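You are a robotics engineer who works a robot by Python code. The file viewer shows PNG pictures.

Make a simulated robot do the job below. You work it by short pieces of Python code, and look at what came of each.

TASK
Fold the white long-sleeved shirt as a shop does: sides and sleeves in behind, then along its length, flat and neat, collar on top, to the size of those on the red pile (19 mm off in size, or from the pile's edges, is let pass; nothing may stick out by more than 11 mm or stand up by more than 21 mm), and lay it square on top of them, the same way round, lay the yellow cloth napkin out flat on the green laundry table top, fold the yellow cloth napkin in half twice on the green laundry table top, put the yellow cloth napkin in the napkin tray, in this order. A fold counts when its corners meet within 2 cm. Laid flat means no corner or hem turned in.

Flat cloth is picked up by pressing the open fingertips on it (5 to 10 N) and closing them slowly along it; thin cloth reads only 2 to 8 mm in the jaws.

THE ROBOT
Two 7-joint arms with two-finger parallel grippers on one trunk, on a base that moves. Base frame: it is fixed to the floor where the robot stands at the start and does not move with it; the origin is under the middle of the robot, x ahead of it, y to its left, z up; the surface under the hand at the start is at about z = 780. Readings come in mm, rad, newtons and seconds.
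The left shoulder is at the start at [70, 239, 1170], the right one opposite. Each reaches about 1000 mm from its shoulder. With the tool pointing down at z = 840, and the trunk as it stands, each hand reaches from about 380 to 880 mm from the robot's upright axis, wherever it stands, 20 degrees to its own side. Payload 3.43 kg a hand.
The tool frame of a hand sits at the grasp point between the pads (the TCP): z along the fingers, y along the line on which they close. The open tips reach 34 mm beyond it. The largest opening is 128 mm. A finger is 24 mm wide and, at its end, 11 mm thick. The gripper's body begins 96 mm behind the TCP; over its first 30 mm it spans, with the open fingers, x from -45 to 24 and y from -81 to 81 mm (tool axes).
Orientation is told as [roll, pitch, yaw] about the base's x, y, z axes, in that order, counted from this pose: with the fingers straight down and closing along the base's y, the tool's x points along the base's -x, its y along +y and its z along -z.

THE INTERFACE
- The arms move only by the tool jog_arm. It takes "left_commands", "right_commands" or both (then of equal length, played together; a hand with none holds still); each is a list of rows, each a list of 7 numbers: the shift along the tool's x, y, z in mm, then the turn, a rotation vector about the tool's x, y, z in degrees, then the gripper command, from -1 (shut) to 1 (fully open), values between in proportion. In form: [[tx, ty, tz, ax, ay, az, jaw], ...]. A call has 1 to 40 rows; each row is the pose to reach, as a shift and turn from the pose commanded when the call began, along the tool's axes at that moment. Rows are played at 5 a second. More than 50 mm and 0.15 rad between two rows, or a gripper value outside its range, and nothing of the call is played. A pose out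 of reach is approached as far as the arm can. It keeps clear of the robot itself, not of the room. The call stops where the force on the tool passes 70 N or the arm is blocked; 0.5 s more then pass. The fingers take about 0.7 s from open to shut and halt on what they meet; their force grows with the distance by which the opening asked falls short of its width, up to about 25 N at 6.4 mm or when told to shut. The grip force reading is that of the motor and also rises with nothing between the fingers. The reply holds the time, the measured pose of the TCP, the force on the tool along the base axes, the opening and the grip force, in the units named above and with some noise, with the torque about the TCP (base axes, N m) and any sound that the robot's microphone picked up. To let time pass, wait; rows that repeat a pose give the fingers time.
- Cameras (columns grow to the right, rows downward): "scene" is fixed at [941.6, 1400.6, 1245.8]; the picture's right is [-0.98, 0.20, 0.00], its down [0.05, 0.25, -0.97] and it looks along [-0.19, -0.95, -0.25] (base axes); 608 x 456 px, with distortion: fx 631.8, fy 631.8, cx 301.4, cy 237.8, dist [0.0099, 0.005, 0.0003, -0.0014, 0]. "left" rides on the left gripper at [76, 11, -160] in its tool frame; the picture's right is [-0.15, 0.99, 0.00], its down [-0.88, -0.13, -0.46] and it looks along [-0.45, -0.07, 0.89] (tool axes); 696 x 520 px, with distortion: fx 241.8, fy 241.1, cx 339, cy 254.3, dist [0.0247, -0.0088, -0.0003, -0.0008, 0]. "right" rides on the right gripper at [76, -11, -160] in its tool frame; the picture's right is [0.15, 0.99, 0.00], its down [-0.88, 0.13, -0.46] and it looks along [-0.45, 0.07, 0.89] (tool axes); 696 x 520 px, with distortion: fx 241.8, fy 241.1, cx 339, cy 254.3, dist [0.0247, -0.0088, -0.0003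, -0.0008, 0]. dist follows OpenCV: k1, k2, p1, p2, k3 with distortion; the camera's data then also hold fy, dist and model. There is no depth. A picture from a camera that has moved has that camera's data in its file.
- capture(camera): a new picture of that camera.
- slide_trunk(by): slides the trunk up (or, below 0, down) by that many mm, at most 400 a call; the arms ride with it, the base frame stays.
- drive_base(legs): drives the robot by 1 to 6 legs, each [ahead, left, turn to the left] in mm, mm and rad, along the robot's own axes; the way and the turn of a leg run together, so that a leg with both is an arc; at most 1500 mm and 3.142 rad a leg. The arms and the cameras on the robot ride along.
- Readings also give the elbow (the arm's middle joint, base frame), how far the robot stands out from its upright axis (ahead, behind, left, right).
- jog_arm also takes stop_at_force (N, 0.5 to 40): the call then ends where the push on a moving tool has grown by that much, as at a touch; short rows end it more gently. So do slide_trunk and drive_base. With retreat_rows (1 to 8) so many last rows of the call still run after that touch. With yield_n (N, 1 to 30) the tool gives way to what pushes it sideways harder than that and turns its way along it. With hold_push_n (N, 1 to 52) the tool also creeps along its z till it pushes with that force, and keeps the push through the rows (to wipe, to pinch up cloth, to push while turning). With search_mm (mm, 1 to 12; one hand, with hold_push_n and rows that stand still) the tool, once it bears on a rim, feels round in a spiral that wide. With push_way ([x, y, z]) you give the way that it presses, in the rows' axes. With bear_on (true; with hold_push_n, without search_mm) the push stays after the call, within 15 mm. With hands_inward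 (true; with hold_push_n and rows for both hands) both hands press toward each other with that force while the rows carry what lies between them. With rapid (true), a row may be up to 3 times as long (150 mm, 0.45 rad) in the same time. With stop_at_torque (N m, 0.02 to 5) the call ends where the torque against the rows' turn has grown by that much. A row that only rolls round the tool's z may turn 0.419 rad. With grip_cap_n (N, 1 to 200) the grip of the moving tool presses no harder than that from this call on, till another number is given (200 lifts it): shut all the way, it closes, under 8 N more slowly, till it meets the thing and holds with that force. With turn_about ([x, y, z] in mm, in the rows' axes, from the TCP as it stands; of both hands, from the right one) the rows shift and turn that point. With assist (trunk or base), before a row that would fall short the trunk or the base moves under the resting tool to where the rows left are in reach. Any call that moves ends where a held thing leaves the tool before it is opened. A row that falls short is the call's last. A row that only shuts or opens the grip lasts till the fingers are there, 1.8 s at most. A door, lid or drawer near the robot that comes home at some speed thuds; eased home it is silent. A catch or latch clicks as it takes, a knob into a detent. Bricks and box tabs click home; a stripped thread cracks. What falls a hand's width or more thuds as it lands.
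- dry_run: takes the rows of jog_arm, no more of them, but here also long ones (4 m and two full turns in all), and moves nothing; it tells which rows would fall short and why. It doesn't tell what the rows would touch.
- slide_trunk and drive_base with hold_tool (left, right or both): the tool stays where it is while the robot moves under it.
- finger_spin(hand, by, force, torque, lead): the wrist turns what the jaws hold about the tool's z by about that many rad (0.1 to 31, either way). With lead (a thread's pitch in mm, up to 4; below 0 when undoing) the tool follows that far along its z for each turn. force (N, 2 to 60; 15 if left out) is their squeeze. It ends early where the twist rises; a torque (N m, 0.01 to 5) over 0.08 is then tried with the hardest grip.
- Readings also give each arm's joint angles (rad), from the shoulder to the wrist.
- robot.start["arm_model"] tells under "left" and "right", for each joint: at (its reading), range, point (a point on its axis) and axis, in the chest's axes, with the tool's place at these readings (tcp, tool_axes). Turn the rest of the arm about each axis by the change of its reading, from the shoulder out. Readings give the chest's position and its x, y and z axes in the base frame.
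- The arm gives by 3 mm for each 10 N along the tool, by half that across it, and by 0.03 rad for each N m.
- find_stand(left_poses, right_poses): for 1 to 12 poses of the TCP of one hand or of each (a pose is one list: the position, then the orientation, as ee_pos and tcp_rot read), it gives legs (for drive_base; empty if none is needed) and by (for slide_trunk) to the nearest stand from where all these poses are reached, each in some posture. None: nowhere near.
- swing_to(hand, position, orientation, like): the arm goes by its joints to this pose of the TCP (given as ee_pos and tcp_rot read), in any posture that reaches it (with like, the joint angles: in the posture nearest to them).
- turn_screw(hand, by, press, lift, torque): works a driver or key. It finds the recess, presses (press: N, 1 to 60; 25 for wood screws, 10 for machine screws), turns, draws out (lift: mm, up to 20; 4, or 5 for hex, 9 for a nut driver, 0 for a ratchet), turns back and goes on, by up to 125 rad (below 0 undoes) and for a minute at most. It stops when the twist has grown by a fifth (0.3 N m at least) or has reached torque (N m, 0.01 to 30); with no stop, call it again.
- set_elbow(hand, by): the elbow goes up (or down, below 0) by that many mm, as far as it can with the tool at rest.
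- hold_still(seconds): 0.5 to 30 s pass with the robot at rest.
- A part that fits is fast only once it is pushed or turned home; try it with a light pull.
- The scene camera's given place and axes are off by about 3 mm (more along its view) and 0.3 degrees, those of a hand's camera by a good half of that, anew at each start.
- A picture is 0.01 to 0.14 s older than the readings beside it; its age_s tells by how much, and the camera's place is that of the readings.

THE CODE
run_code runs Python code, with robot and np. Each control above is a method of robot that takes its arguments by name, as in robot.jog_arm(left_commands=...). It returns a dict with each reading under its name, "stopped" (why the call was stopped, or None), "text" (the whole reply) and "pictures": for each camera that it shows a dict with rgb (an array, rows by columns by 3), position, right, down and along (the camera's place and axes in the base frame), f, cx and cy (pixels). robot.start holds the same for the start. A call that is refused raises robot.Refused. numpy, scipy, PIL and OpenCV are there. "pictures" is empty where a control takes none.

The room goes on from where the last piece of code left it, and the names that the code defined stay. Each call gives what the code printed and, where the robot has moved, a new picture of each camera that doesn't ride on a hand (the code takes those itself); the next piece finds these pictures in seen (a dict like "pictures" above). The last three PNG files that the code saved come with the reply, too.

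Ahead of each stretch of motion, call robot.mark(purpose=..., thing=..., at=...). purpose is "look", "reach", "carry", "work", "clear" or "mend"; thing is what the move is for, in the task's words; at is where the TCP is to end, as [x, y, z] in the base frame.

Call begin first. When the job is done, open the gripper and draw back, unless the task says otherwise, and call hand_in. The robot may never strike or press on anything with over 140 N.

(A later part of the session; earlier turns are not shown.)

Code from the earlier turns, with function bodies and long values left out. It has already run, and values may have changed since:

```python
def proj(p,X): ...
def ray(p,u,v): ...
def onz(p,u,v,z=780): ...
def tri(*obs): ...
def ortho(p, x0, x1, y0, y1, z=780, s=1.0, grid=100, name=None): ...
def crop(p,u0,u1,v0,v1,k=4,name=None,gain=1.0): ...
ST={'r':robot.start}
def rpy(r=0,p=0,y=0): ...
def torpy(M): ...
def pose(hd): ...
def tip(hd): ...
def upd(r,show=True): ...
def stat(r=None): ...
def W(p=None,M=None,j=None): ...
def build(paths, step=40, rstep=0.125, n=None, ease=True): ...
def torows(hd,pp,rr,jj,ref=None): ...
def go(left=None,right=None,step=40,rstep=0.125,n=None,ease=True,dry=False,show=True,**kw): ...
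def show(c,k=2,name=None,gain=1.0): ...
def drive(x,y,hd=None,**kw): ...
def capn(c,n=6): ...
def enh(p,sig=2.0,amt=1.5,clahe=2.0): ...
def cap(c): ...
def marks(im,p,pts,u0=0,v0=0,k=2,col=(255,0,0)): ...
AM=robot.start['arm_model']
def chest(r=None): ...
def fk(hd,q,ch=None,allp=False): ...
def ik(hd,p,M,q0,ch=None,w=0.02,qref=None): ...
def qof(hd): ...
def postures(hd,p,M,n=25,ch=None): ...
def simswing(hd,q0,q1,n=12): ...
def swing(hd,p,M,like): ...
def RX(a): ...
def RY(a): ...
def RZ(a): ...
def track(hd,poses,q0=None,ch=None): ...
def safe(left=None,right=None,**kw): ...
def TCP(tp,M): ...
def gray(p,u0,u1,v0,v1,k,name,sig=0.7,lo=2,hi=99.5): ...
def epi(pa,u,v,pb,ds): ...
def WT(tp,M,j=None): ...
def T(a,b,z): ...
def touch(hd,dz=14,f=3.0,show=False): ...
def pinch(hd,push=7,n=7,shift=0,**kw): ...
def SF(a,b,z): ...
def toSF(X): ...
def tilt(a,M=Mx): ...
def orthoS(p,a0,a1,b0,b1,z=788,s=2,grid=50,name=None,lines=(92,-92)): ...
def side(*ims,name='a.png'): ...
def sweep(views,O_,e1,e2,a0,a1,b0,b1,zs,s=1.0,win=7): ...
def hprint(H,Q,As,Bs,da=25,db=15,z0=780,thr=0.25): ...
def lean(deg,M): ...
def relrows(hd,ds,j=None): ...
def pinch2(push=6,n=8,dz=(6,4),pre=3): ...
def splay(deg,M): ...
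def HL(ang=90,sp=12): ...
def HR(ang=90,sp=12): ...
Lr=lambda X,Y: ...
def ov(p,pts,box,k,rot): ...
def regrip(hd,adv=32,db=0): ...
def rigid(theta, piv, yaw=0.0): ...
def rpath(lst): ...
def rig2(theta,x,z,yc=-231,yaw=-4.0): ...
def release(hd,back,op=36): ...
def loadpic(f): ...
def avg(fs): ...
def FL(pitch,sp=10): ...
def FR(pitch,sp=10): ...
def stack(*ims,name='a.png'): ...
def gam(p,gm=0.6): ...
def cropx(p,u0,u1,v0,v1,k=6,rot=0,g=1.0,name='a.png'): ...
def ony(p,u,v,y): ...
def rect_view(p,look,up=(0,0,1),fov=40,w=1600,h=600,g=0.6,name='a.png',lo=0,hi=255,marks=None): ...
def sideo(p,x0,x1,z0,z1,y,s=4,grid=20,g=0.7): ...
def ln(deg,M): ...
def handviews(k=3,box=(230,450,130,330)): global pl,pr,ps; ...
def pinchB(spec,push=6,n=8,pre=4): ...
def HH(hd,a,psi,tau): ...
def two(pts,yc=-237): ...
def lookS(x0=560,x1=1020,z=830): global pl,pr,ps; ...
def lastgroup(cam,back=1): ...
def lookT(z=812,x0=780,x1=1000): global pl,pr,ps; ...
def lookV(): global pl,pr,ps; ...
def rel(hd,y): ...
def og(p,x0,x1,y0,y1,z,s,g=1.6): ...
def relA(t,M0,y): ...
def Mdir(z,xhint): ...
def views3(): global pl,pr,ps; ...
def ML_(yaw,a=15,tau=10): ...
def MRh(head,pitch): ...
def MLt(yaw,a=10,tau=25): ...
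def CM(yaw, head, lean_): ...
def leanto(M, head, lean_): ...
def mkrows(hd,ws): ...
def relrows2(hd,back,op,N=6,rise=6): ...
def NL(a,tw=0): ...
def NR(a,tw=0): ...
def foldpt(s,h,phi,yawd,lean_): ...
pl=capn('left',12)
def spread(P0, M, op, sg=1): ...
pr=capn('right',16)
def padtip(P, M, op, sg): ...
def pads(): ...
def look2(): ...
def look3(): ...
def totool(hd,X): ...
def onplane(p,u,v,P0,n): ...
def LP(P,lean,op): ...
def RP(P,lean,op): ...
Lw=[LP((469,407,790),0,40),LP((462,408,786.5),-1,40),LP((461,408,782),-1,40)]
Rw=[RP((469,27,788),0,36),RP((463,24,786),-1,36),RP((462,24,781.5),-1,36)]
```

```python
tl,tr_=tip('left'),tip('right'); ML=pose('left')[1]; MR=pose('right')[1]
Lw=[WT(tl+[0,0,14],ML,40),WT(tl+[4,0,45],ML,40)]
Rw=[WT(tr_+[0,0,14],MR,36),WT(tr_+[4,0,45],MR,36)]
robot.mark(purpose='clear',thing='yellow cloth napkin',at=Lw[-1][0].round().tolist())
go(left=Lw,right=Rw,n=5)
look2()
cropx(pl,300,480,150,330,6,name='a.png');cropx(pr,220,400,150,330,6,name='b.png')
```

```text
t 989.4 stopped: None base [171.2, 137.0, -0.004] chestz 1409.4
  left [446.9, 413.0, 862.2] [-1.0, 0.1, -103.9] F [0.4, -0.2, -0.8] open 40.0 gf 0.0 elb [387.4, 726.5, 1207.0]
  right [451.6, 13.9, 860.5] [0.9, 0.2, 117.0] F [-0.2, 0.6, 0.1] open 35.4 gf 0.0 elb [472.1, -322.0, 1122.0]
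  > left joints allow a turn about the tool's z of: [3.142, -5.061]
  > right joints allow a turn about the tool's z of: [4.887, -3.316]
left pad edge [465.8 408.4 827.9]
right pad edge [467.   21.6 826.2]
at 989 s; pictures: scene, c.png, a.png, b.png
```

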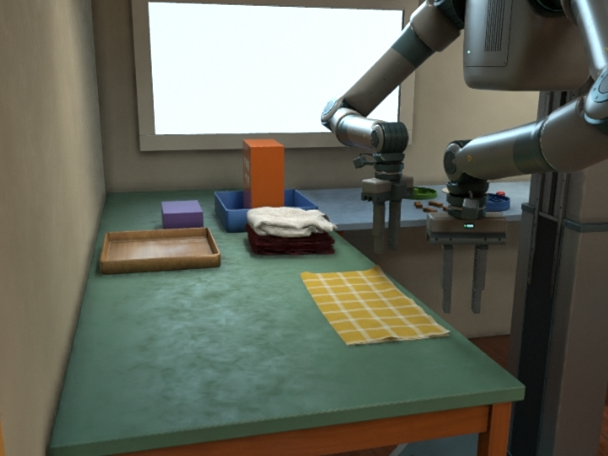

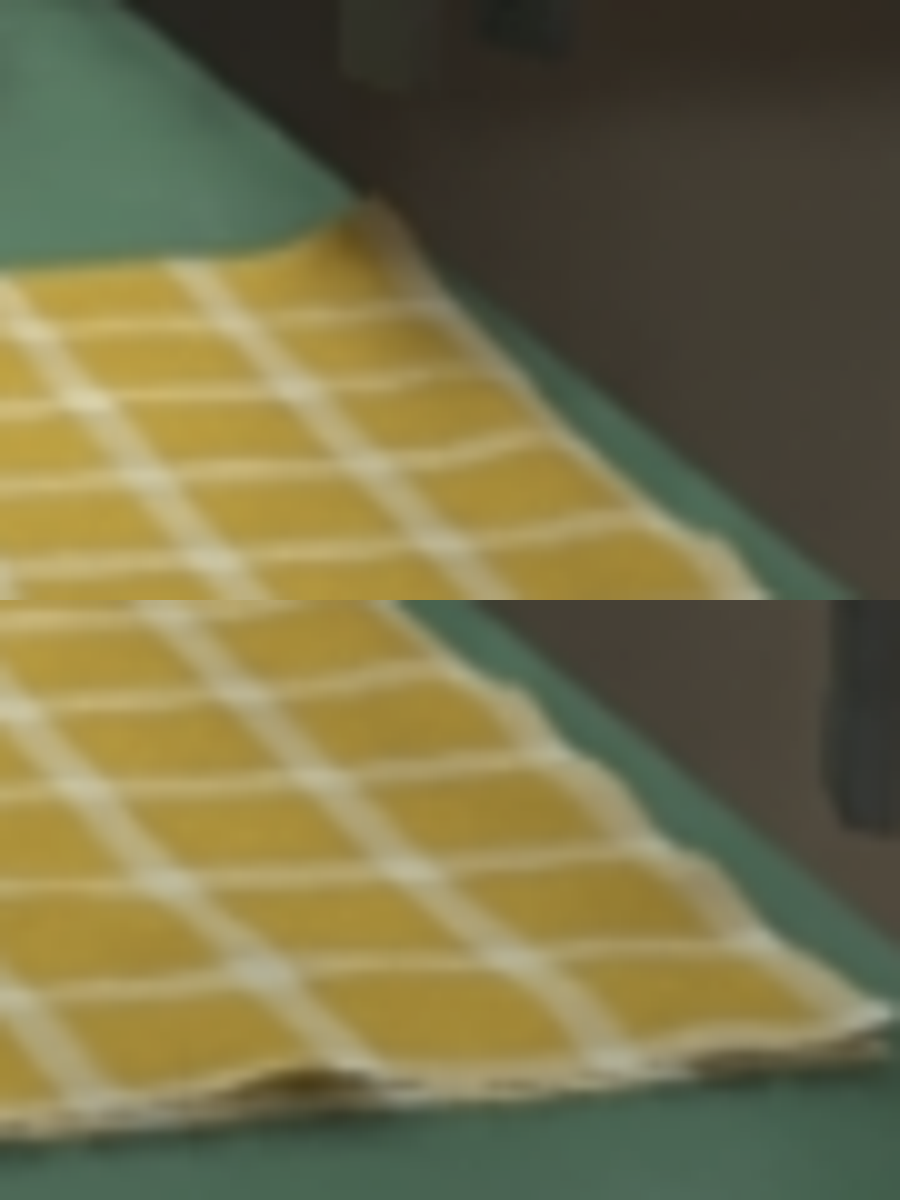

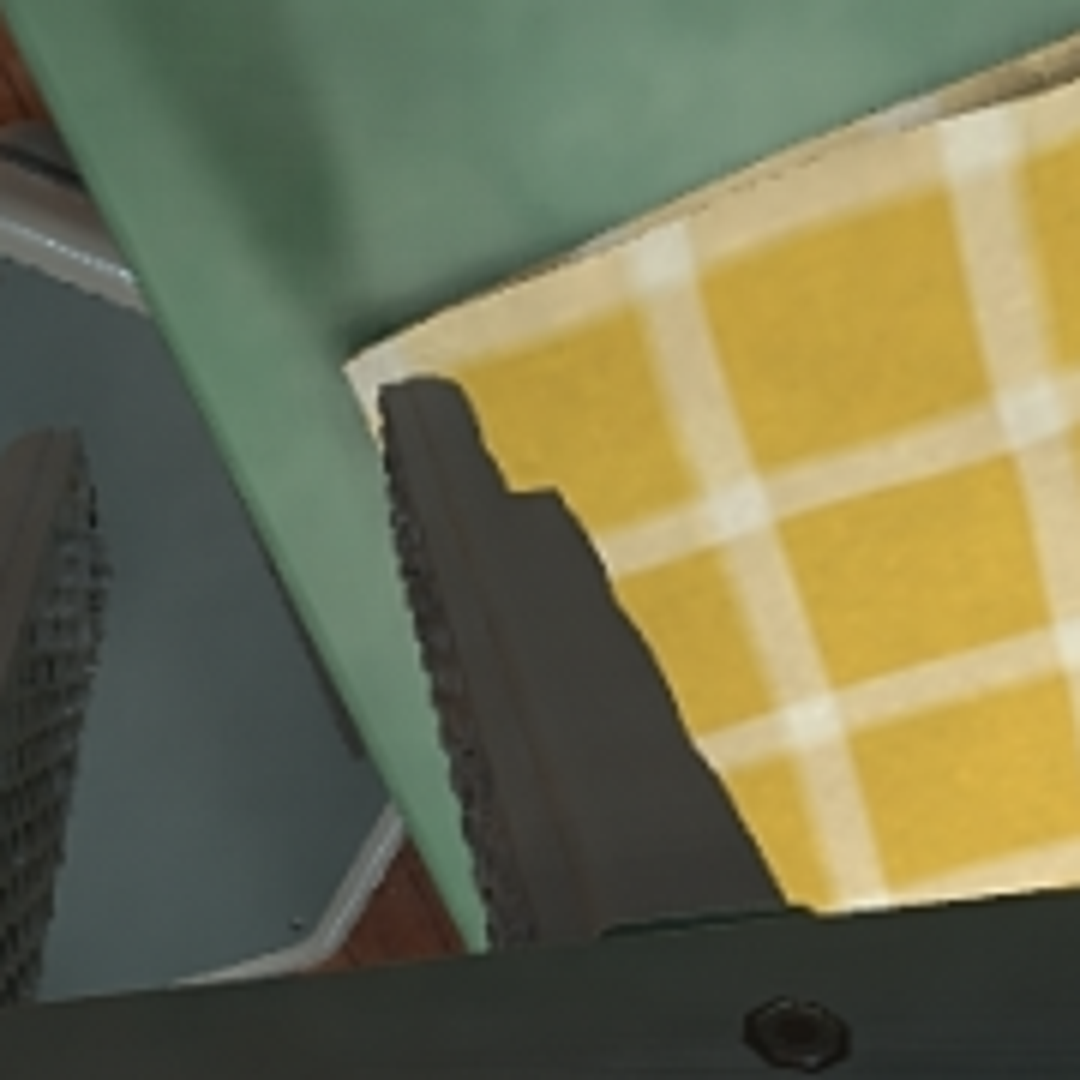

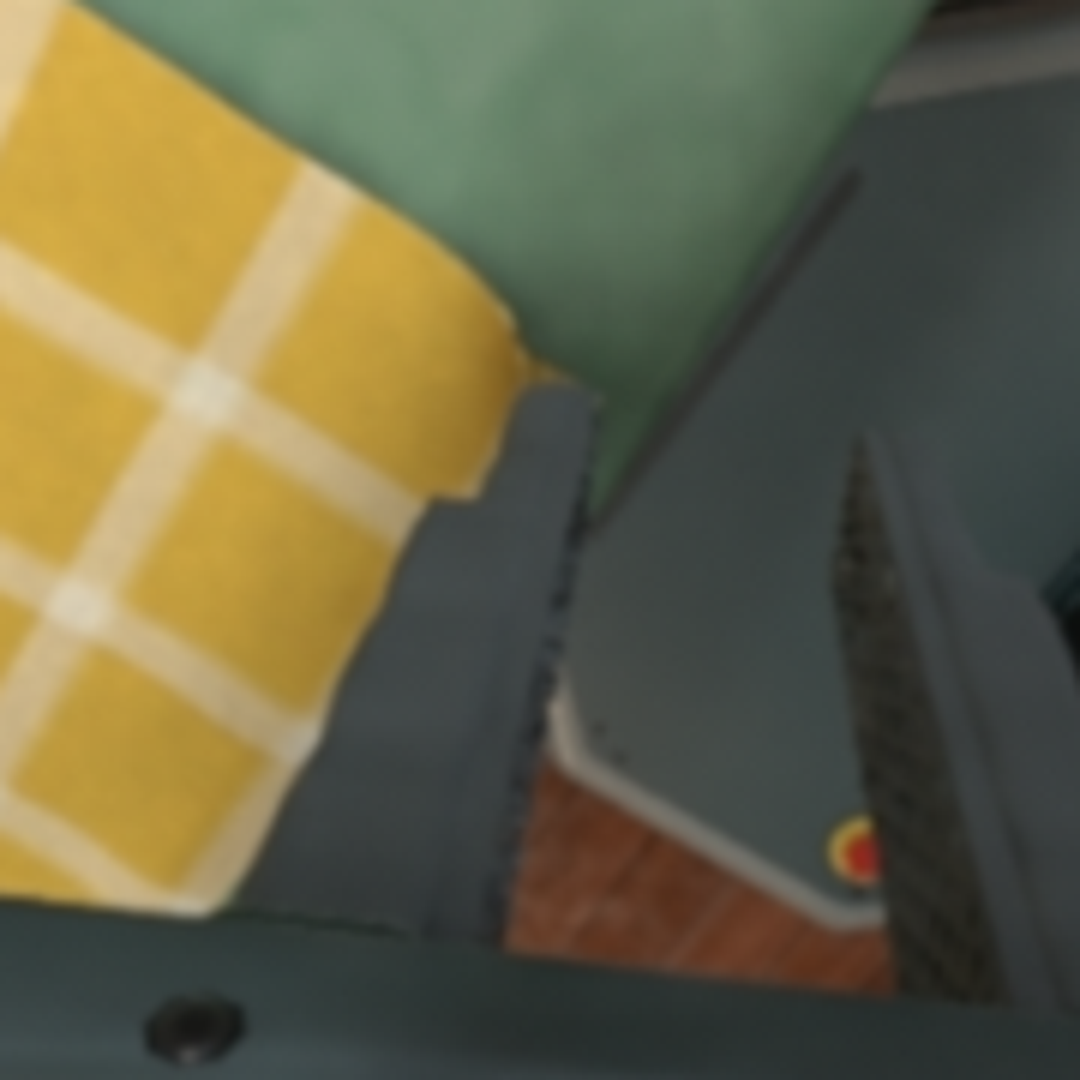

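```python
pl=capn('left',10); pr=capn('right',12); ps=capn('scene',24)
og(pl,420,700,200,450,783,3.5,1.2).save('a.png')
og(pr,420,700,-20,230,783,3.5,1.2).save('b.png')
cropx(ps,290,400,255,300,12,name='c.png')
```

```text
at 989 s; pictures: a.png, b.png, c.png
```

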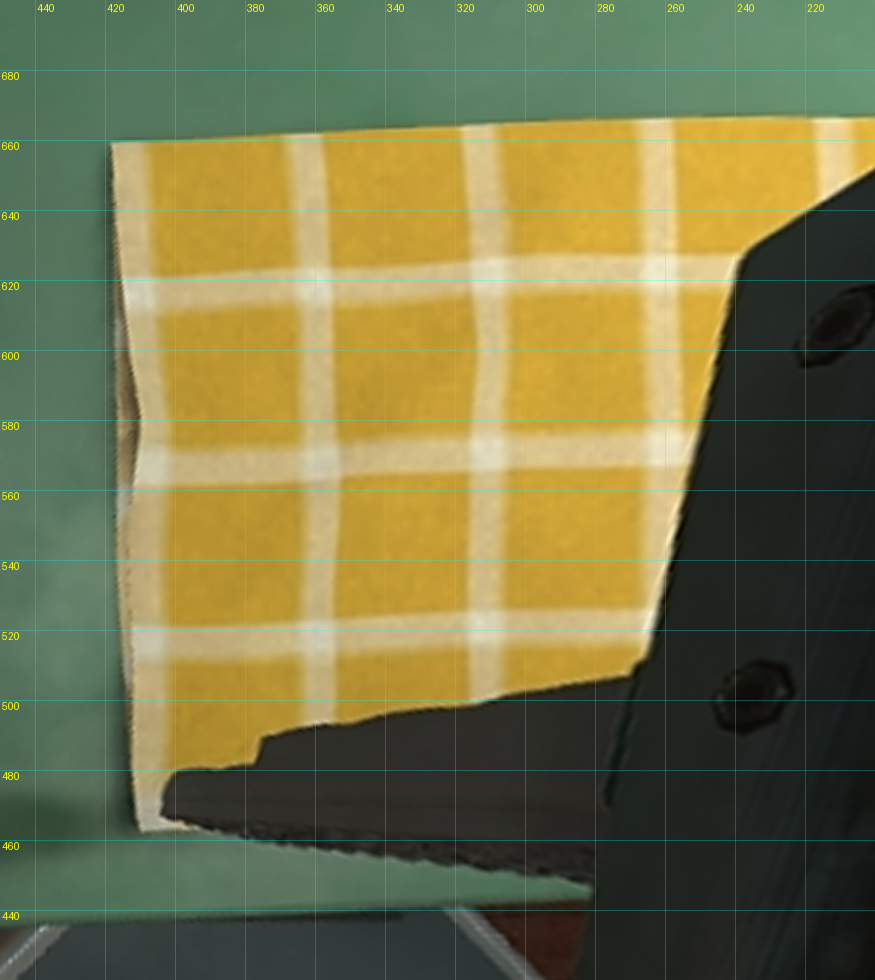

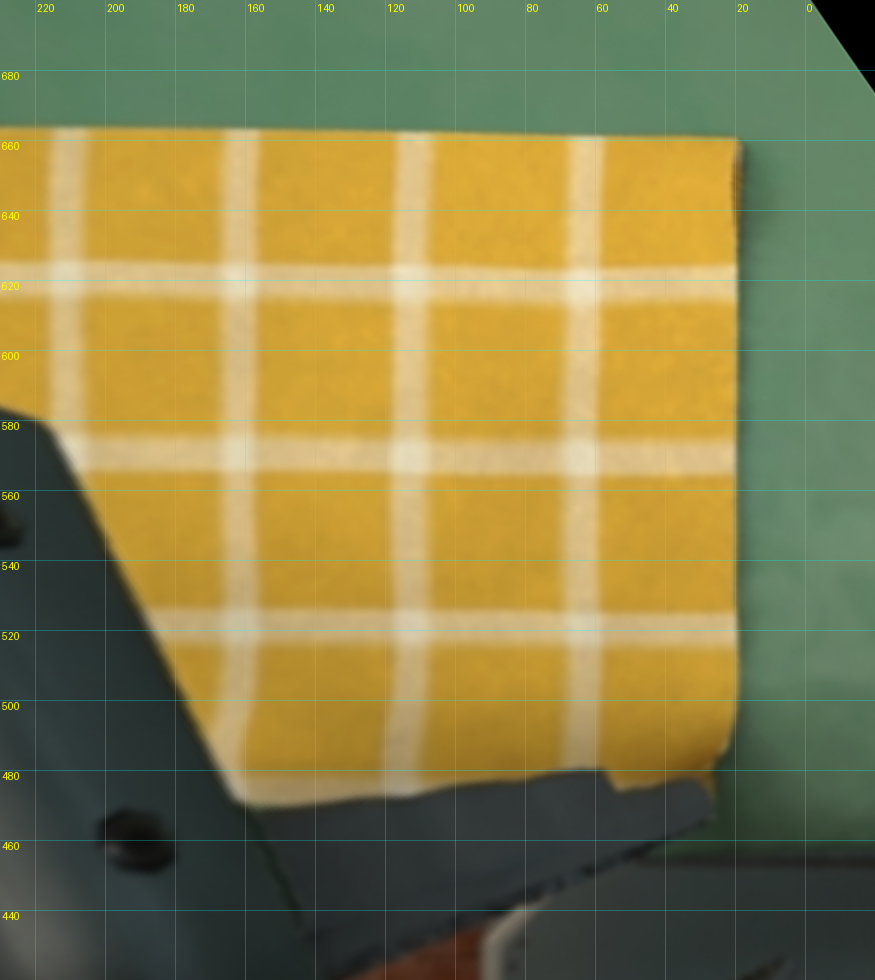

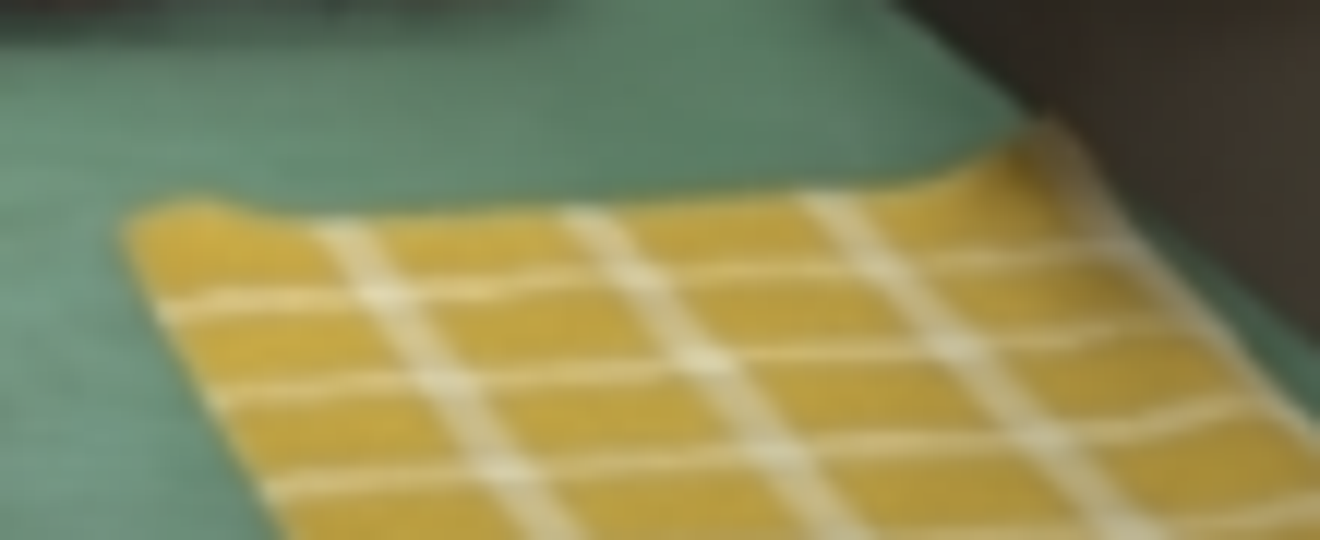

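```python
for y in (26,31,36):
    print(onplane(ps,377.25,264.5,np.array([0,y,0.]),np.array([0,1.,0])).round(1))
print('C?',onz(pr,220+602/6,150+398/6,781), 'side end',onz(pr,220+522/6,150+335/6,792))
print('C in scene',proj(ps,np.array([464,24,781.])))
print(ST['r']['text'])
cropx(pr,280,340,180,240,16,name='a.png')
```

```text
[472.9  26.  804.3]
[474.6  31.  805.9]
[476.3  36.  807.5]
C? [465.3  26.5 781. ] side end [482.9  21.8 792. ]
C in scene [380.20624927 273.38812121]
time_s: 989.4
left_ee_pos: [446.9, 413.0, 862.2]
left_tcp_rot: [-0.017, 0.002, -1.813]
left_wrist_force: [0.4, -0.2, -0.8]
left_moment: [0.01, 0.01, -0.04]
left_opening: 40.0
left_grip_force: 0.0
left_joint angles: [0.637, 1.025, -1.634, 2.321, 0.616, -1.332, -0.37]
left_elbow: [387.4, 726.5, 1207.0]
right_ee_pos: [451.6, 13.9, 860.5]
right_tcp_rot: [0.015, 0.003, 2.042]
right_wrist_force: [-0.2, 0.6, 0.1]
right_moment: [-0.03, 0.02, 0.01]
right_opening: 35.4
right_grip_force: 0.0
right_joint angles: [0.688, 0.609, -1.682, 2.257, 0.63, -1.585, -0.358]
right_elbow: [472.1, -322.0, 1122.0]
left joints allow a turn about the tool's z of: [3.142, -5.061]
right joints allow a turn about the tool's z of: [4.887, -3.316]
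trunk travel left (down, up): [-891.0, 49.0]
robot x, y, heading: [171.2, 137.0, -0.004]
stands out: [382.0, 299.0, 660.0, 528.0]
chest position: [174.0, 138.4, 1409.4]
chest axes: [[1.0, -0.0025, -0.0025], [0.0025, 1.0, -0.0007], [0.0025, 0.0007, 1.0]]
at 989 s; pictures: a.png
```

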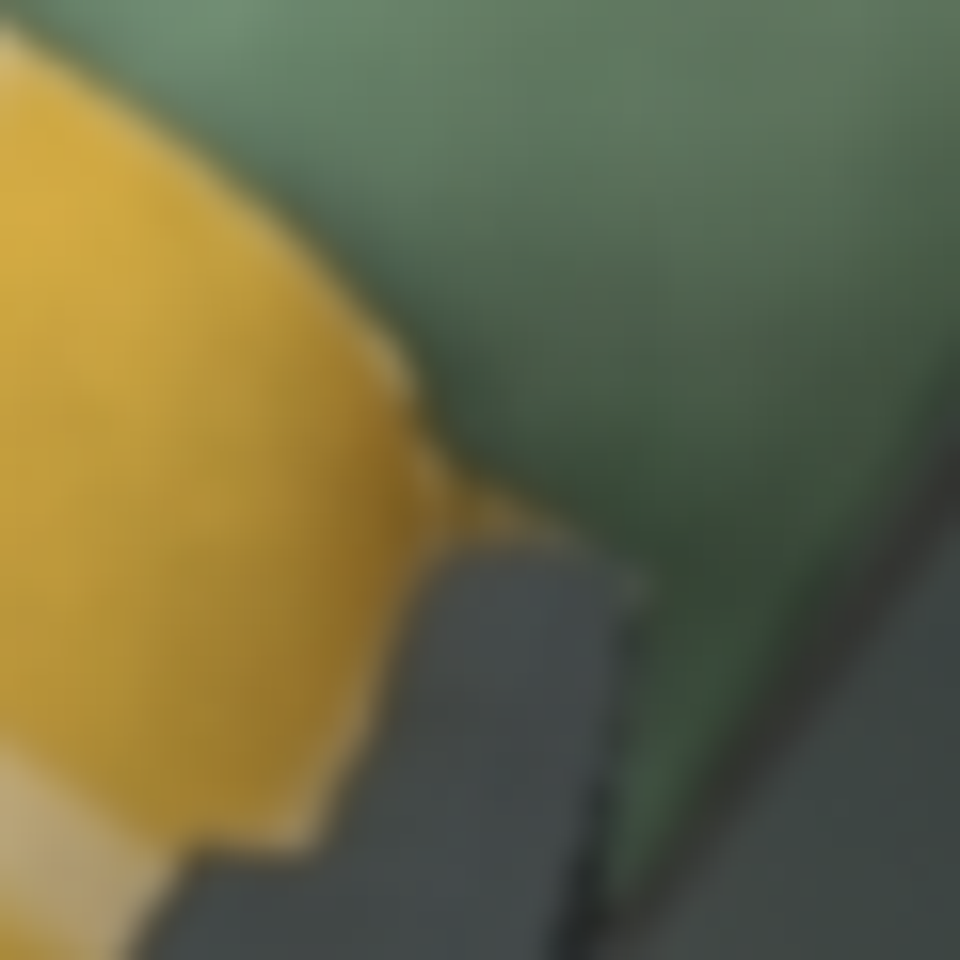

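```python
def frame(fdir,nrm,sg):
    # tool z along fdir, tool y = sg * the cloth's top-face normal
    z=np.array(fdir,float); z/=np.linalg.norm(z); y=sg*np.array(nrm,float); y=y-(y@z)*z; y/=np.linalg.norm(y)
    return np.c_[np.cross(y,z),y,z]
def fd(h,l): h,l=np.radians(h),np.radians(l); return np.array([np.sin(l)*np.cos(h),np.sin(l)*np.sin(h),-np.cos(l)])
print(np.allclose(frame(fd(30,55),[0,0,1],1),CM(-60,30,55)))
RK=[((445,35,783),frame(fd(30,55),[0,0,1],1)),((535,95,905),frame(fd(35,40),[0.6,0.8,0.3],1)),((478,215,960),frame(fd(0,55),[0,1,0],1)),((482,340,900),frame(fd(-15,55),[0,0.6,-0.8],1)),((484,398,797),frame(fd(-20,52),[0,0,-1],1))]
LK=[((605,28,792),frame(fd(140,10),[0.64,0.77,0],-1)),((630,110,900),frame(fd(60,15),[0.2,1,0],-1)),((632,215,960),frame(fd(0,28),[0,1,0],-1)),((632,340,900),frame(fd(-45,38),[0.3,0.8,-0.5],-1)),((632,402,797),frame(fd(-60,48),[0,0,-1],-1))]
for p,M in LK: print('L cam dir',M[:,0].round(2))
for p,M in RK: print('R cam dir',M[:,0].round(2))
def evalstand(bx,by,cz,verbose=False):
    ch=(np.array([bx+3,by+1,cz]),np.eye(3)); out=[]
    for hd,K in (('right',RK),('left',LK)):
        q=np.array(ST['r'][hd+'_joint angles']); rg=np.array(AM[hd]['range'])
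        if hd=='right': q[6]+=0
        worst=9;we=0
        for i,(p,M) in enumerate(K):
            best=None
            for d in ((0,) if i else (0,2.5,-2.5)):
                q1=q.copy(); q1[6]+=d; qq,e=ik(hd,TCP(p,M),M,q1,ch)
                if best is None or e<best[1]-0.3: best=(qq,e)
            q,e=best; mg=np.minimum(q-rg[:,0],rg[:,1]-q); worst=min(worst,mg.min()); we=max(we,e)
            if verbose: print(hd,i,q.round(2),round(e,1),'elb',fk(hd,q,ch,True)[2][3].round(),'wr',fk(hd,q,ch,True)[2][5].round())
        out+= [round(worst,2),round(we,1)]
    return out
print(AM['right']['range'],AM['left']['range'])
for bx in (60,120,171):
    for by in (200,260):
        for cz in (1410,1300): print(bx,by,cz,evalstand(bx,by,cz))
evalstand(100,230,1360,True)
```

```text
True
L cam dir [ 0.76 -0.63 -0.17]
L cam dir [ 0.98 -0.2   0.09]
L cam dir [0.88 0.   0.47]
L cam dir [ 0.87 -0.02  0.49]
L cam dir [0.87 0.5  0.  ]
R cam dir [-0.5   0.87  0.  ]
R cam dir [-0.74  0.64 -0.21]
R cam dir [-0.57  0.   -0.82]
R cam dir [-0.54 -0.67 -0.5 ]
R cam dir [-0.34 -0.94  0.  ]
[[-1.15192, 2.96706], [-0.40143, 2.56563], [-2.56563, 2.56563], [0.03491, 2.51327], [-2.86234, 2.86234], [-2.00713, 2.00713], [-3.00197, 3.00197]] [[-1.15192, 2.96706], [-0.40143, 2.56563], [-2.56563, 2.56563], [0.03491, 2.51327], [-2.86234, 2.86234], [-2.00713, 2.00713], [-3.00197, 3.00197]]
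60 200 1410 [np.float64(0.02), np.float64(0.0), np.float64(0.0), np.float64(3.5)]
60 200 1300 [np.float64(0.0), np.float64(0.0), np.float64(0.13), np.float64(0.0)]
60 260 1410 [np.float64(0.15), np.float64(0.0), np.float64(0.0), np.float64(39.4)]
60 260 1300 [np.float64(0.0), np.float64(41.0), np.float64(0.0), np.float64(14.2)]
120 200 1410 [np.float64(0.02), np.float64(0.0), np.float64(0.12), np.float64(0.0)]
120 200 1300 [np.float64(0.0), np.float64(45.3), np.float64(0.19), np.float64(0.0)]
120 260 1410 [np.float64(0.0), np.float64(0.0), np.float64(0.0), np.float64(17.1)]
120 260 1300 [np.float64(0.0), np.float64(37.5), np.float64(0.02), np.float64(0.0)]
171 200 1410 [np.float64(0.0), np.float64(0.0), np.float64(0.17), np.float64(0.0)]
171 200 1300 [np.float64(0.0), np.float64(65.4), np.float64(0.07), np.float64(0.0)]
171 260 1410 [np.float64(0.0), np.float64(0.0), np.float64(0.0), np.float64(1.8)]
171 260 1300 [np.float64(0.0), np.float64(83.2), np.float64(0.06), np.float64(0.0)]
right 0 [-0.65  0.56 -0.29  2.13  0.24 -0.37  1.58] 0.0 elb [ -27. -229. 1048.] wr [253. -76. 938.]
right 1 [ 0.06  0.74 -0.72  2.44  0.32 -1.26  1.69] 0.0 elb [ 215. -281. 1031.] wr [ 393.   -5. 1112.]
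right 2 [-0.31  0.04 -0.98  2.41 -0.91 -1.44  0.63] 0.0 elb [ 59.  -0. 945.] wr [ 257.  215. 1115.]
right 3 [-0.19 -0.23 -1.14  1.85 -1.19 -1.57  0.18] 0.0 elb [107. 117. 955.] wr [ 268.  397. 1055.]
right 4 [-0.04 -0.32 -1.2   1.38 -1.05 -1.62 -0.09] 0.0 elb [167. 154. 963.] wr [284. 471. 963.]
left 0 [ 1.04 -0.36 -1.67  0.78  1.24 -1.45 -2.63] 0.0 elb [ 505.  289. 1162.] wr [ 641.   -2. 1058.]
left 1 [ 1.33 -0.15 -1.83  1.4   1.24 -1.55 -1.71] 0.0 elb [ 574.  374. 1252.] wr [ 595.   49. 1161.]
left 2 [ 1.43  0.21 -1.91  2.08  0.81 -1.51 -1.14] 0.0 elb [ 589.  529. 1290.] wr [ 505.  215. 1198.]
left 3 [ 0.85  0.86 -1.44  2.16  0.55 -0.92 -1.83] 0.0 elb [ 401.  772. 1163.] wr [ 514.  457. 1113.]
left 4 [ 0.7   0.95 -1.5   1.78  1.11 -0.25 -1.82] 0.0 elb [ 349.  800. 1153.] wr [532. 576. 978.]
at 989 s; pictures: none, as the robot has not moved
```

```python
SH=170
RK=[((445,35,783),frame(fd(25,55),[0,0,1],1)),((520,90,900),frame(fd(30,42),[0.6,0.8,0.3],1)),((478,135,915),frame(fd(5,50),[0,1,0.2],1)),((482,345-SH,860),frame(fd(-10,52),[0,0.6,-0.8],1)),((484,398-SH,797),frame(fd(-15,52),[0,0,-1],1))]
LK=[((605,28,792),frame(fd(140,10),[0.64,0.77,0],-1)),((625,80,870),frame(fd(60,12),[0.3,1,0],-1)),((632,135,915),frame(fd(0,22),[0,1,0],-1)),((632,345-SH,860),frame(fd(-45,38),[0.3,0.8,-0.5],-1)),((632,402-SH,797),frame(fd(-60,48),[0,0,-1],-1))]
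for bx in (20,60,100,140):
    for by in (100,137,180):
        print(bx,by,[ (cz,np.array(evalstand(bx,by,cz)).tolist()) for cz in (1410,1340)])
evalstand(70,137,1410,True)
def P6(K): return [list(map(float,TCP(p,M)))+list(map(float,torpy(M))) for p,M in K]
print(robot.find_stand(left_poses=P6(LK),right_poses=P6(RK))['text'])
```

```text
20 100 [(1410, [0.0, 535.6, 0.14, 0.0]), (1340, [0.0, 312.8, 0.28, 0.0])]
20 137 [(1410, [0.0, 520.7, 0.06, 0.0]), (1340, [0.0, 498.2, 0.22, 0.0])]
20 180 [(1410, [0.0, 505.0, 0.0, 12.4]), (1340, [0.0, 481.5, 0.07, 0.0])]
60 100 [(1410, [0.0, 525.2, 0.31, 0.0]), (1340, [0.0, 504.5, 0.37, 0.0])]
60 137 [(1410, [0.0, 509.6, 0.21, 0.0]), (1340, [0.0, 487.7, 0.28, 0.0])]
60 180 [(1410, [0.0, 493.1, 0.06, 0.0]), (1340, [0.0, 470.1, 0.16, 0.0])]
100 100 [(1410, [0.0, 516.1, 0.36, 0.0]), (1340, [0.0, 496.1, 0.4, 0.0])]
100 137 [(1410, [0.0, 499.8, 0.27, 0.0]), (1340, [0.0, 478.6, 0.31, 0.0])]
100 180 [(1410, [0.0, 482.5, 0.15, 0.0]), (1340, [0.0, 460.0, 0.21, 0.0])]
140 100 [(1410, [0.0, 508.4, 0.39, 0.0]), (1340, [0.0, 489.1, 0.3, 0.0])]
140 137 [(1410, [0.0, 491.5, 0.31, 0.0]), (1340, [0.0, 470.9, 0.32, 0.0])]
140 180 [(1410, [0.0, 473.4, 0.2, 0.0]), (1340, [0.0, 451.4, 0.24, 0.0])]
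right 0 [ 0.57  0.66 -2.06  1.96 -0.78 -1.22 -2.87] 0.0 elb [ 319. -343. 1104.] wr [245. -58. 938.]
right 1 [ 1.38  0.27 -2.57  2.26 -0.09 -1.32 -2.96] 0.0 elb [ 545. -198. 1307.] wr [ 363.   -0. 1101.]
right 2 [ 1.46 -0.4  -2.57  2.27  0.65 -1.79 -3.  ] 62.7 elb [ 521.   82. 1342.] wr [ 263.  147. 1134.]
right 3 [ 1.36 -0.4  -2.57  2.42  0.9  -2.01 -3.  ] 308.4 elb [ 512.   82. 1302.] wr [ 209.  114. 1156.]
right 4 [ 1.29 -0.4  -2.57  2.51  1.03 -2.01 -3.  ] 507.0 elb [ 504.   82. 1278.] wr [ 183.   97. 1173.]
left 0 [ 1.02 -0.17 -1.71  0.88  1.23 -1.37 -2.69] 0.0 elb [ 491.  272. 1189.] wr [ 641.   -2. 1058.]
left 1 [ 1.17  0.   -1.8   1.37  1.09 -1.45 -1.94] 0.0 elb [ 532.  346. 1240.] wr [ 597.   31. 1134.]
left 2 [ 1.16  0.28 -1.76  1.84  0.72 -1.43 -1.45] 0.0 elb [ 522.  465. 1238.] wr [ 531.  135. 1165.]
left 3 [ 0.77  0.62 -1.49  1.87  0.43 -0.84 -1.81] 0.0 elb [ 399.  600. 1152.] wr [ 514.  292. 1073.]
left 4 [ 0.68  0.73 -1.49  1.59  0.96 -0.26 -1.69] 0.0 elb [ 357.  639. 1149.] wr [532. 406. 978.]
legs: [[0.0, 0.0, -0.262]]
by: 0.0
at 989 s; pictures: scene
```

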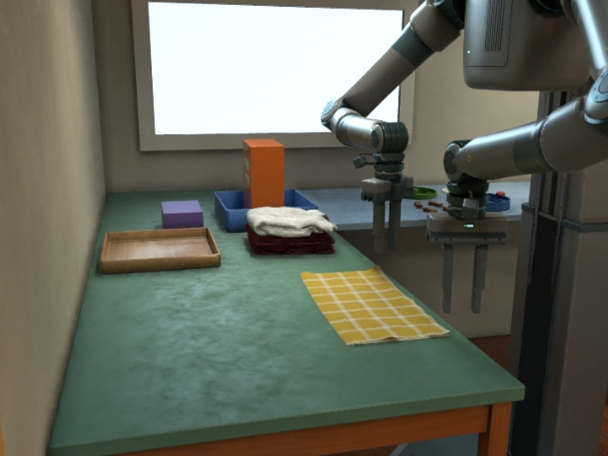

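```python
def evalstand(bx,by,cz,verbose=False,q0={'right':[0.2,0.6,-1.0,2.1,0.3,-0.9,2.2],'left':[1.0,-0.1,-1.7,0.9,1.2,-1.4,-2.6]},w=0.02):
    ch=(np.array([bx+3,by+1,cz]),np.eye(3)); out=[]
    for hd,K in (('right',RK),('left',LK)):
        q=np.array(q0[hd]); rg=np.array(AM[hd]['range']); worst=9;we=0
        for i,(p,M) in enumerate(K):
            q,e=ik(hd,TCP(p,M),M,q,ch,w=w); mg=np.minimum(q-rg[:,0],rg[:,1]-q); worst=min(worst,mg.min()); we=max(we,e)
            if verbose: print(hd,i,q.round(2),round(e,1),'elb',fk(hd,q,ch,True)[2][3].round(),'wr',fk(hd,q,ch,True)[2][5].round())
        out+= [round(float(worst),2),round(float(we),1)]
    return out
for bx in (20,60,100,140):
    for by in (100,137,180):
        print(bx,by,[ (cz,evalstand(bx,by,cz)) for cz in (1410,1340)])
evalstand(60,137,1410,True)
print(fk('right',np.array(ST['r']['right_joint angles']),None,True)[2])
```

```text
20 100 [(1410, [0.22, 0.0, 0.14, 0.0]), (1340, [0.2, 0.0, 0.28, 0.0])]
20 137 [(1410, [0.29, 0.0, 0.06, 0.0]), (1340, [0.2, 0.0, 0.22, 0.0])]
20 180 [(1410, [0.3, 0.0, 0.0, 12.4]), (1340, [0.14, 0.0, 0.07, 0.0])]
60 100 [(1410, [0.22, 0.0, 0.31, 0.0]), (1340, [0.16, 0.0, 0.37, 0.0])]
60 137 [(1410, [0.28, 0.0, 0.21, 0.0]), (1340, [0.12, 0.0, 0.28, 0.0])]
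60 180 [(1410, [0.25, 0.0, 0.06, 0.0]), (1340, [0.08, 0.0, 0.16, 0.0])]
100 100 [(1410, [0.22, 0.0, 0.36, 0.0]), (1340, [0.08, 0.0, 0.4, 0.0])]
100 137 [(1410, [0.21, 0.0, 0.27, 0.0]), (1340, [0.04, 0.0, 0.31, 0.0])]
100 180 [(1410, [0.18, 0.0, 0.15, 0.0]), (1340, [0.01, 0.0, 0.21, 0.0])]
140 100 [(1410, [0.19, 0.0, 0.39, 0.0]), (1340, [0.02, 0.0, 0.3, 0.0])]
140 137 [(1410, [0.15, 0.0, 0.31, 0.0]), (1340, [0.0, 8.0, 0.32, 0.0])]
140 180 [(1410, [0.12, 0.0, 0.2, 0.0]), (1340, [0.0, 19.5, 0.24, 0.0])]
right 0 [-0.5   0.29 -0.41  1.95 -0.07 -0.43  1.7 ] 0.0 elb [ -42. -211. 1032.] wr [245. -58. 938.]
right 1 [ 0.02  0.42 -0.77  2.24  0.05 -1.25  1.56] 0.0 elb [ 161. -256. 1010.] wr [ 364.   -0. 1101.]
right 2 [-0.17  0.15 -0.93  2.2  -0.67 -1.35  0.98] 0.0 elb [  77. -140.  986.] wr [ 272.  117. 1089.]
right 3 [-0.13 -0.01 -1.02  1.85 -0.94 -1.41  0.28] 0.0 elb [ 93. -72. 983.] wr [ 272.  212. 1026.]
right 4 [-0.02 -0.12 -1.13  1.49 -0.96 -1.45 -0.13] 0.0 elb [138. -23. 988.] wr [279. 283. 963.]
left 0 [ 1.02 -0.19 -1.7   0.82  1.24 -1.36 -2.73] 0.0 elb [ 480.  264. 1190.] wr [ 641.   -2. 1058.]
left 1 [ 1.17 -0.   -1.79  1.33  1.1  -1.45 -1.97] 0.0 elb [ 522.  344. 1240.] wr [ 597.   31. 1134.]
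left 2 [ 1.16  0.28 -1.75  1.81  0.72 -1.42 -1.47] 0.0 elb [ 513.  465. 1238.] wr [ 531.  135. 1165.]
left 3 [ 0.79  0.62 -1.49  1.84  0.46 -0.82 -1.82] 0.0 elb [ 394.  598. 1155.] wr [ 514.  292. 1073.]
left 4 [ 0.71  0.72 -1.51  1.56  1.02 -0.25 -1.73] 0.0 elb [ 355.  635. 1153.] wr [532. 406. 978.]
[array([ 239.69075,  -25.9649 , 1409.84969]), array([ 239.46142012, -102.0648728 , 1409.82386631]), array([ 306.24749516, -175.72358836, 1328.47051706]), array([ 471.27949742, -321.04396088, 1121.94238744]), array([ 477.80393608, -211.69645956, 1096.22042871]), array([ 451.56483811,   15.66732076, 1097.81164254]), array([ 451.17657791,   15.19622766, 1042.81393382])]
at 989 s; pictures: none, as the robot has not moved
```

```python
MR=rpy(0,0,117)
Rw=[WT((480,35,826),MR,16),WT((505,52,812),MR,0),WT((506,52,786),MR,0)]
Lw=[WT((490,390,850),rpy(0,0,-118),40),WT((550,310,885),rpy(0,0,-150),40),WT((600,245,895),rpy(0,0,-175),40)]
robot.mark(purpose='reach',thing='yellow cloth napkin',at=Rw[-1][0].round().tolist())
safe(left=Lw,right=Rw)
p0=pose('right')[0]
rows=relrows('right',[[0,0,2*-1],[0,0,-3]]+[[-38*f,0,-3] for f in (0.1,0.28,0.5,0.72,0.9,1.0)])
robot.mark(purpose='work',thing='yellow cloth napkin',at=(p0+[-38,0,-4]).round().tolist())
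r=upd(robot.jog_arm(right_commands=rows,hold_push_n=3))
views3(); print(tip('right'))
og(pr,400,700,-30,230,782,3.2,1.2).save('b.png'); og(pl,400,700,-30,450,782,2.4,1.2).save('a.png'); cropx(ps,280,470,240,360,6,name='c.png')
```

```text
dry 11 every row is in reach
t 992.6 stopped: None base [171.2, 137.0, -0.004] chestz 1409.1
  left [599.7, 242.8, 930.8] [0.0, -0.1, -175.2] F [-0.1, -0.2, 0.8] open 40.0 gf 0.0 elb [580.4, 572.9, 1235.6]
  right [505.7, 51.7, 820.2] [0.1, -0.1, 117.0] F [-0.2, 0.2, 0.2] open 0.0 gf 19.4 elb [490.3, -283.9, 1111.4]
  > left joints allow a turn about the tool's z of: [1.92, -4.887]
  > right joints allow a turn about the tool's z of: [4.712, -3.316]
t 994.7 stopped: None base [171.2, 137.0, -0.004] chestz 1409.2
  left [602.4, 243.7, 928.6] [0.0, -0.1, -175.2] F [0.1, 0.4, -0.4] open 40.0 gf 0.2 elb [579.4, 571.3, 1233.0]
  right [467.4, 51.9, 816.5] [0.1, 0.1, 117.0] F [1.3, 0.0, 5.7] open 0.0 gf 19.3 elb [474.4, -281.4, 1098.2]
  > right joints allow a turn about the tool's z of: [4.538, -3.316]
[467.4  51.9 782.5]
at 995 s; pictures: scene, b.png, a.png, c.png
```

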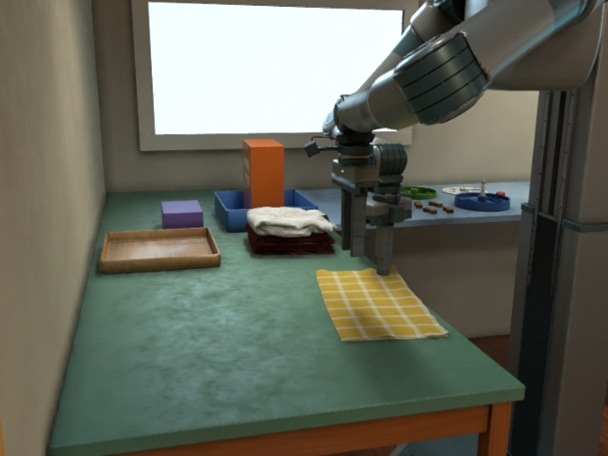

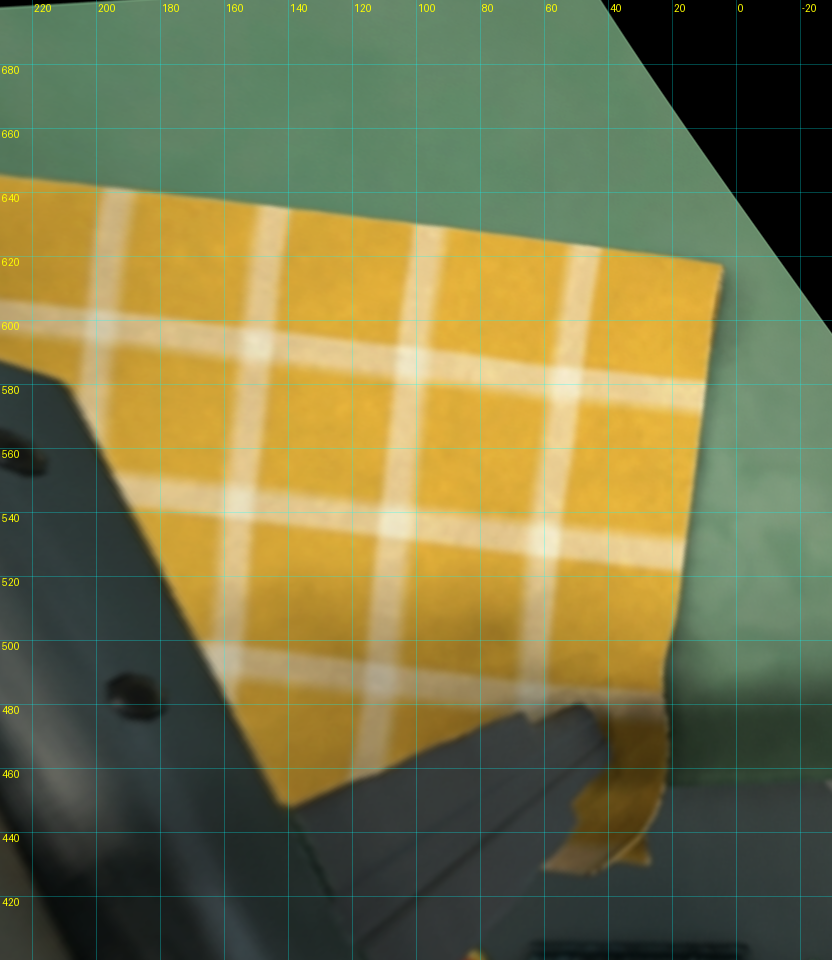

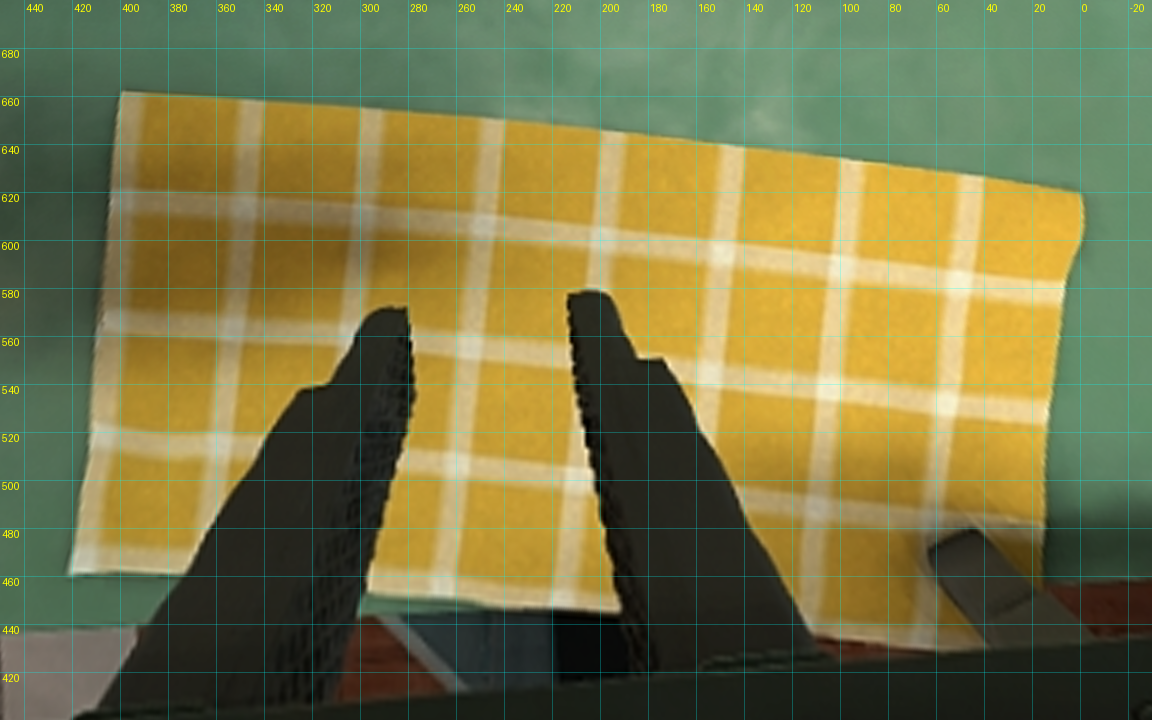

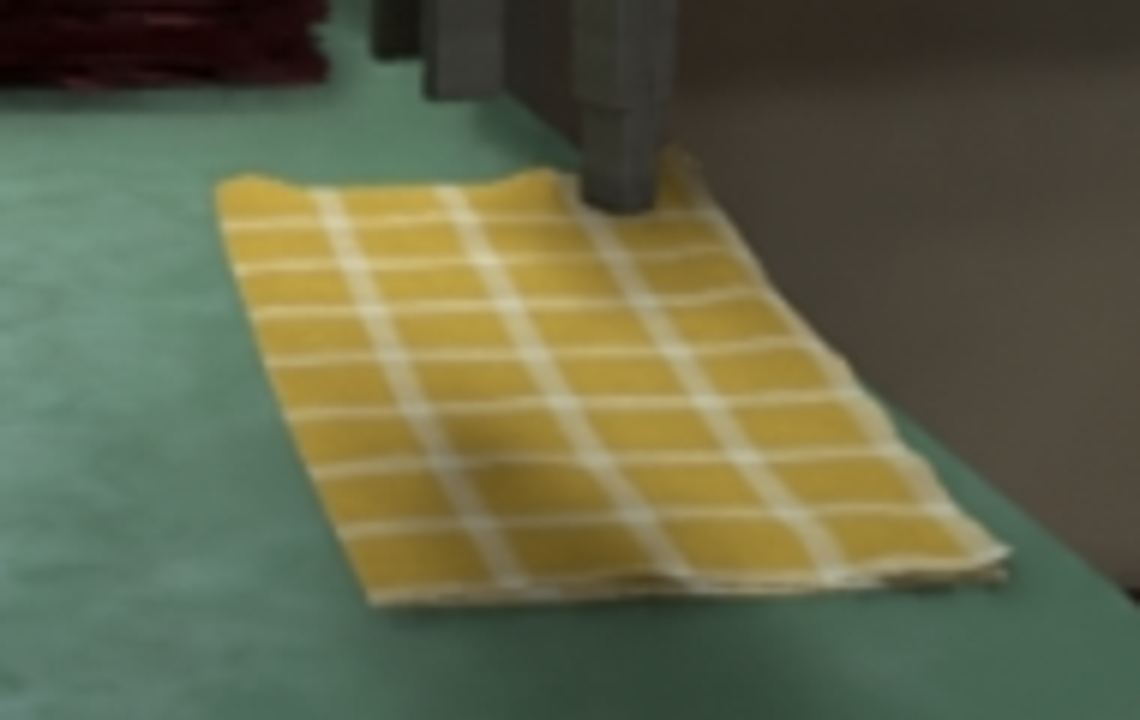

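```python
Rw=[WT((466,51,788),MR,0),WT((448,39,788),MR,0),WT((434,29,785),MR,0),WT((428,25,779),MR,0),WT((428,25,770),MR,0)]
robot.mark(purpose='mend',thing='yellow cloth napkin',at=Rw[-1][0].round().tolist())
safe(right=Rw,step=8)
views3(); print(tip('right'))
cropx(pr,240,420,150,330,6,name='b.png'); cropx(ps,340,430,245,305,12,name='c.png'); cropx(pl,400,600,200,400,5,name='a.png')
```

```text
dry 9 every row is in reach
t 997.0 stopped: None base [171.2, 137.0, -0.004] chestz 1409.1
  left [602.4, 243.5, 928.6] [0.0, -0.1, -175.2] F [-0.8, -0.3, -0.4] open 40.0 gf 0.1 elb [577.1, 575.8, 1234.7]
  right [429.2, 24.8, 802.9] [0.1, -0.1, 116.9] F [0.0, -0.4, -0.9] open 0.0 gf 19.9 elb [444.0, -310.3, 1092.2]
  > right joints allow a turn about the tool's z of: [4.712, -3.316]
[429.1  24.8 768.9]
at 997 s; pictures: scene, b.png, c.png, a.png
```

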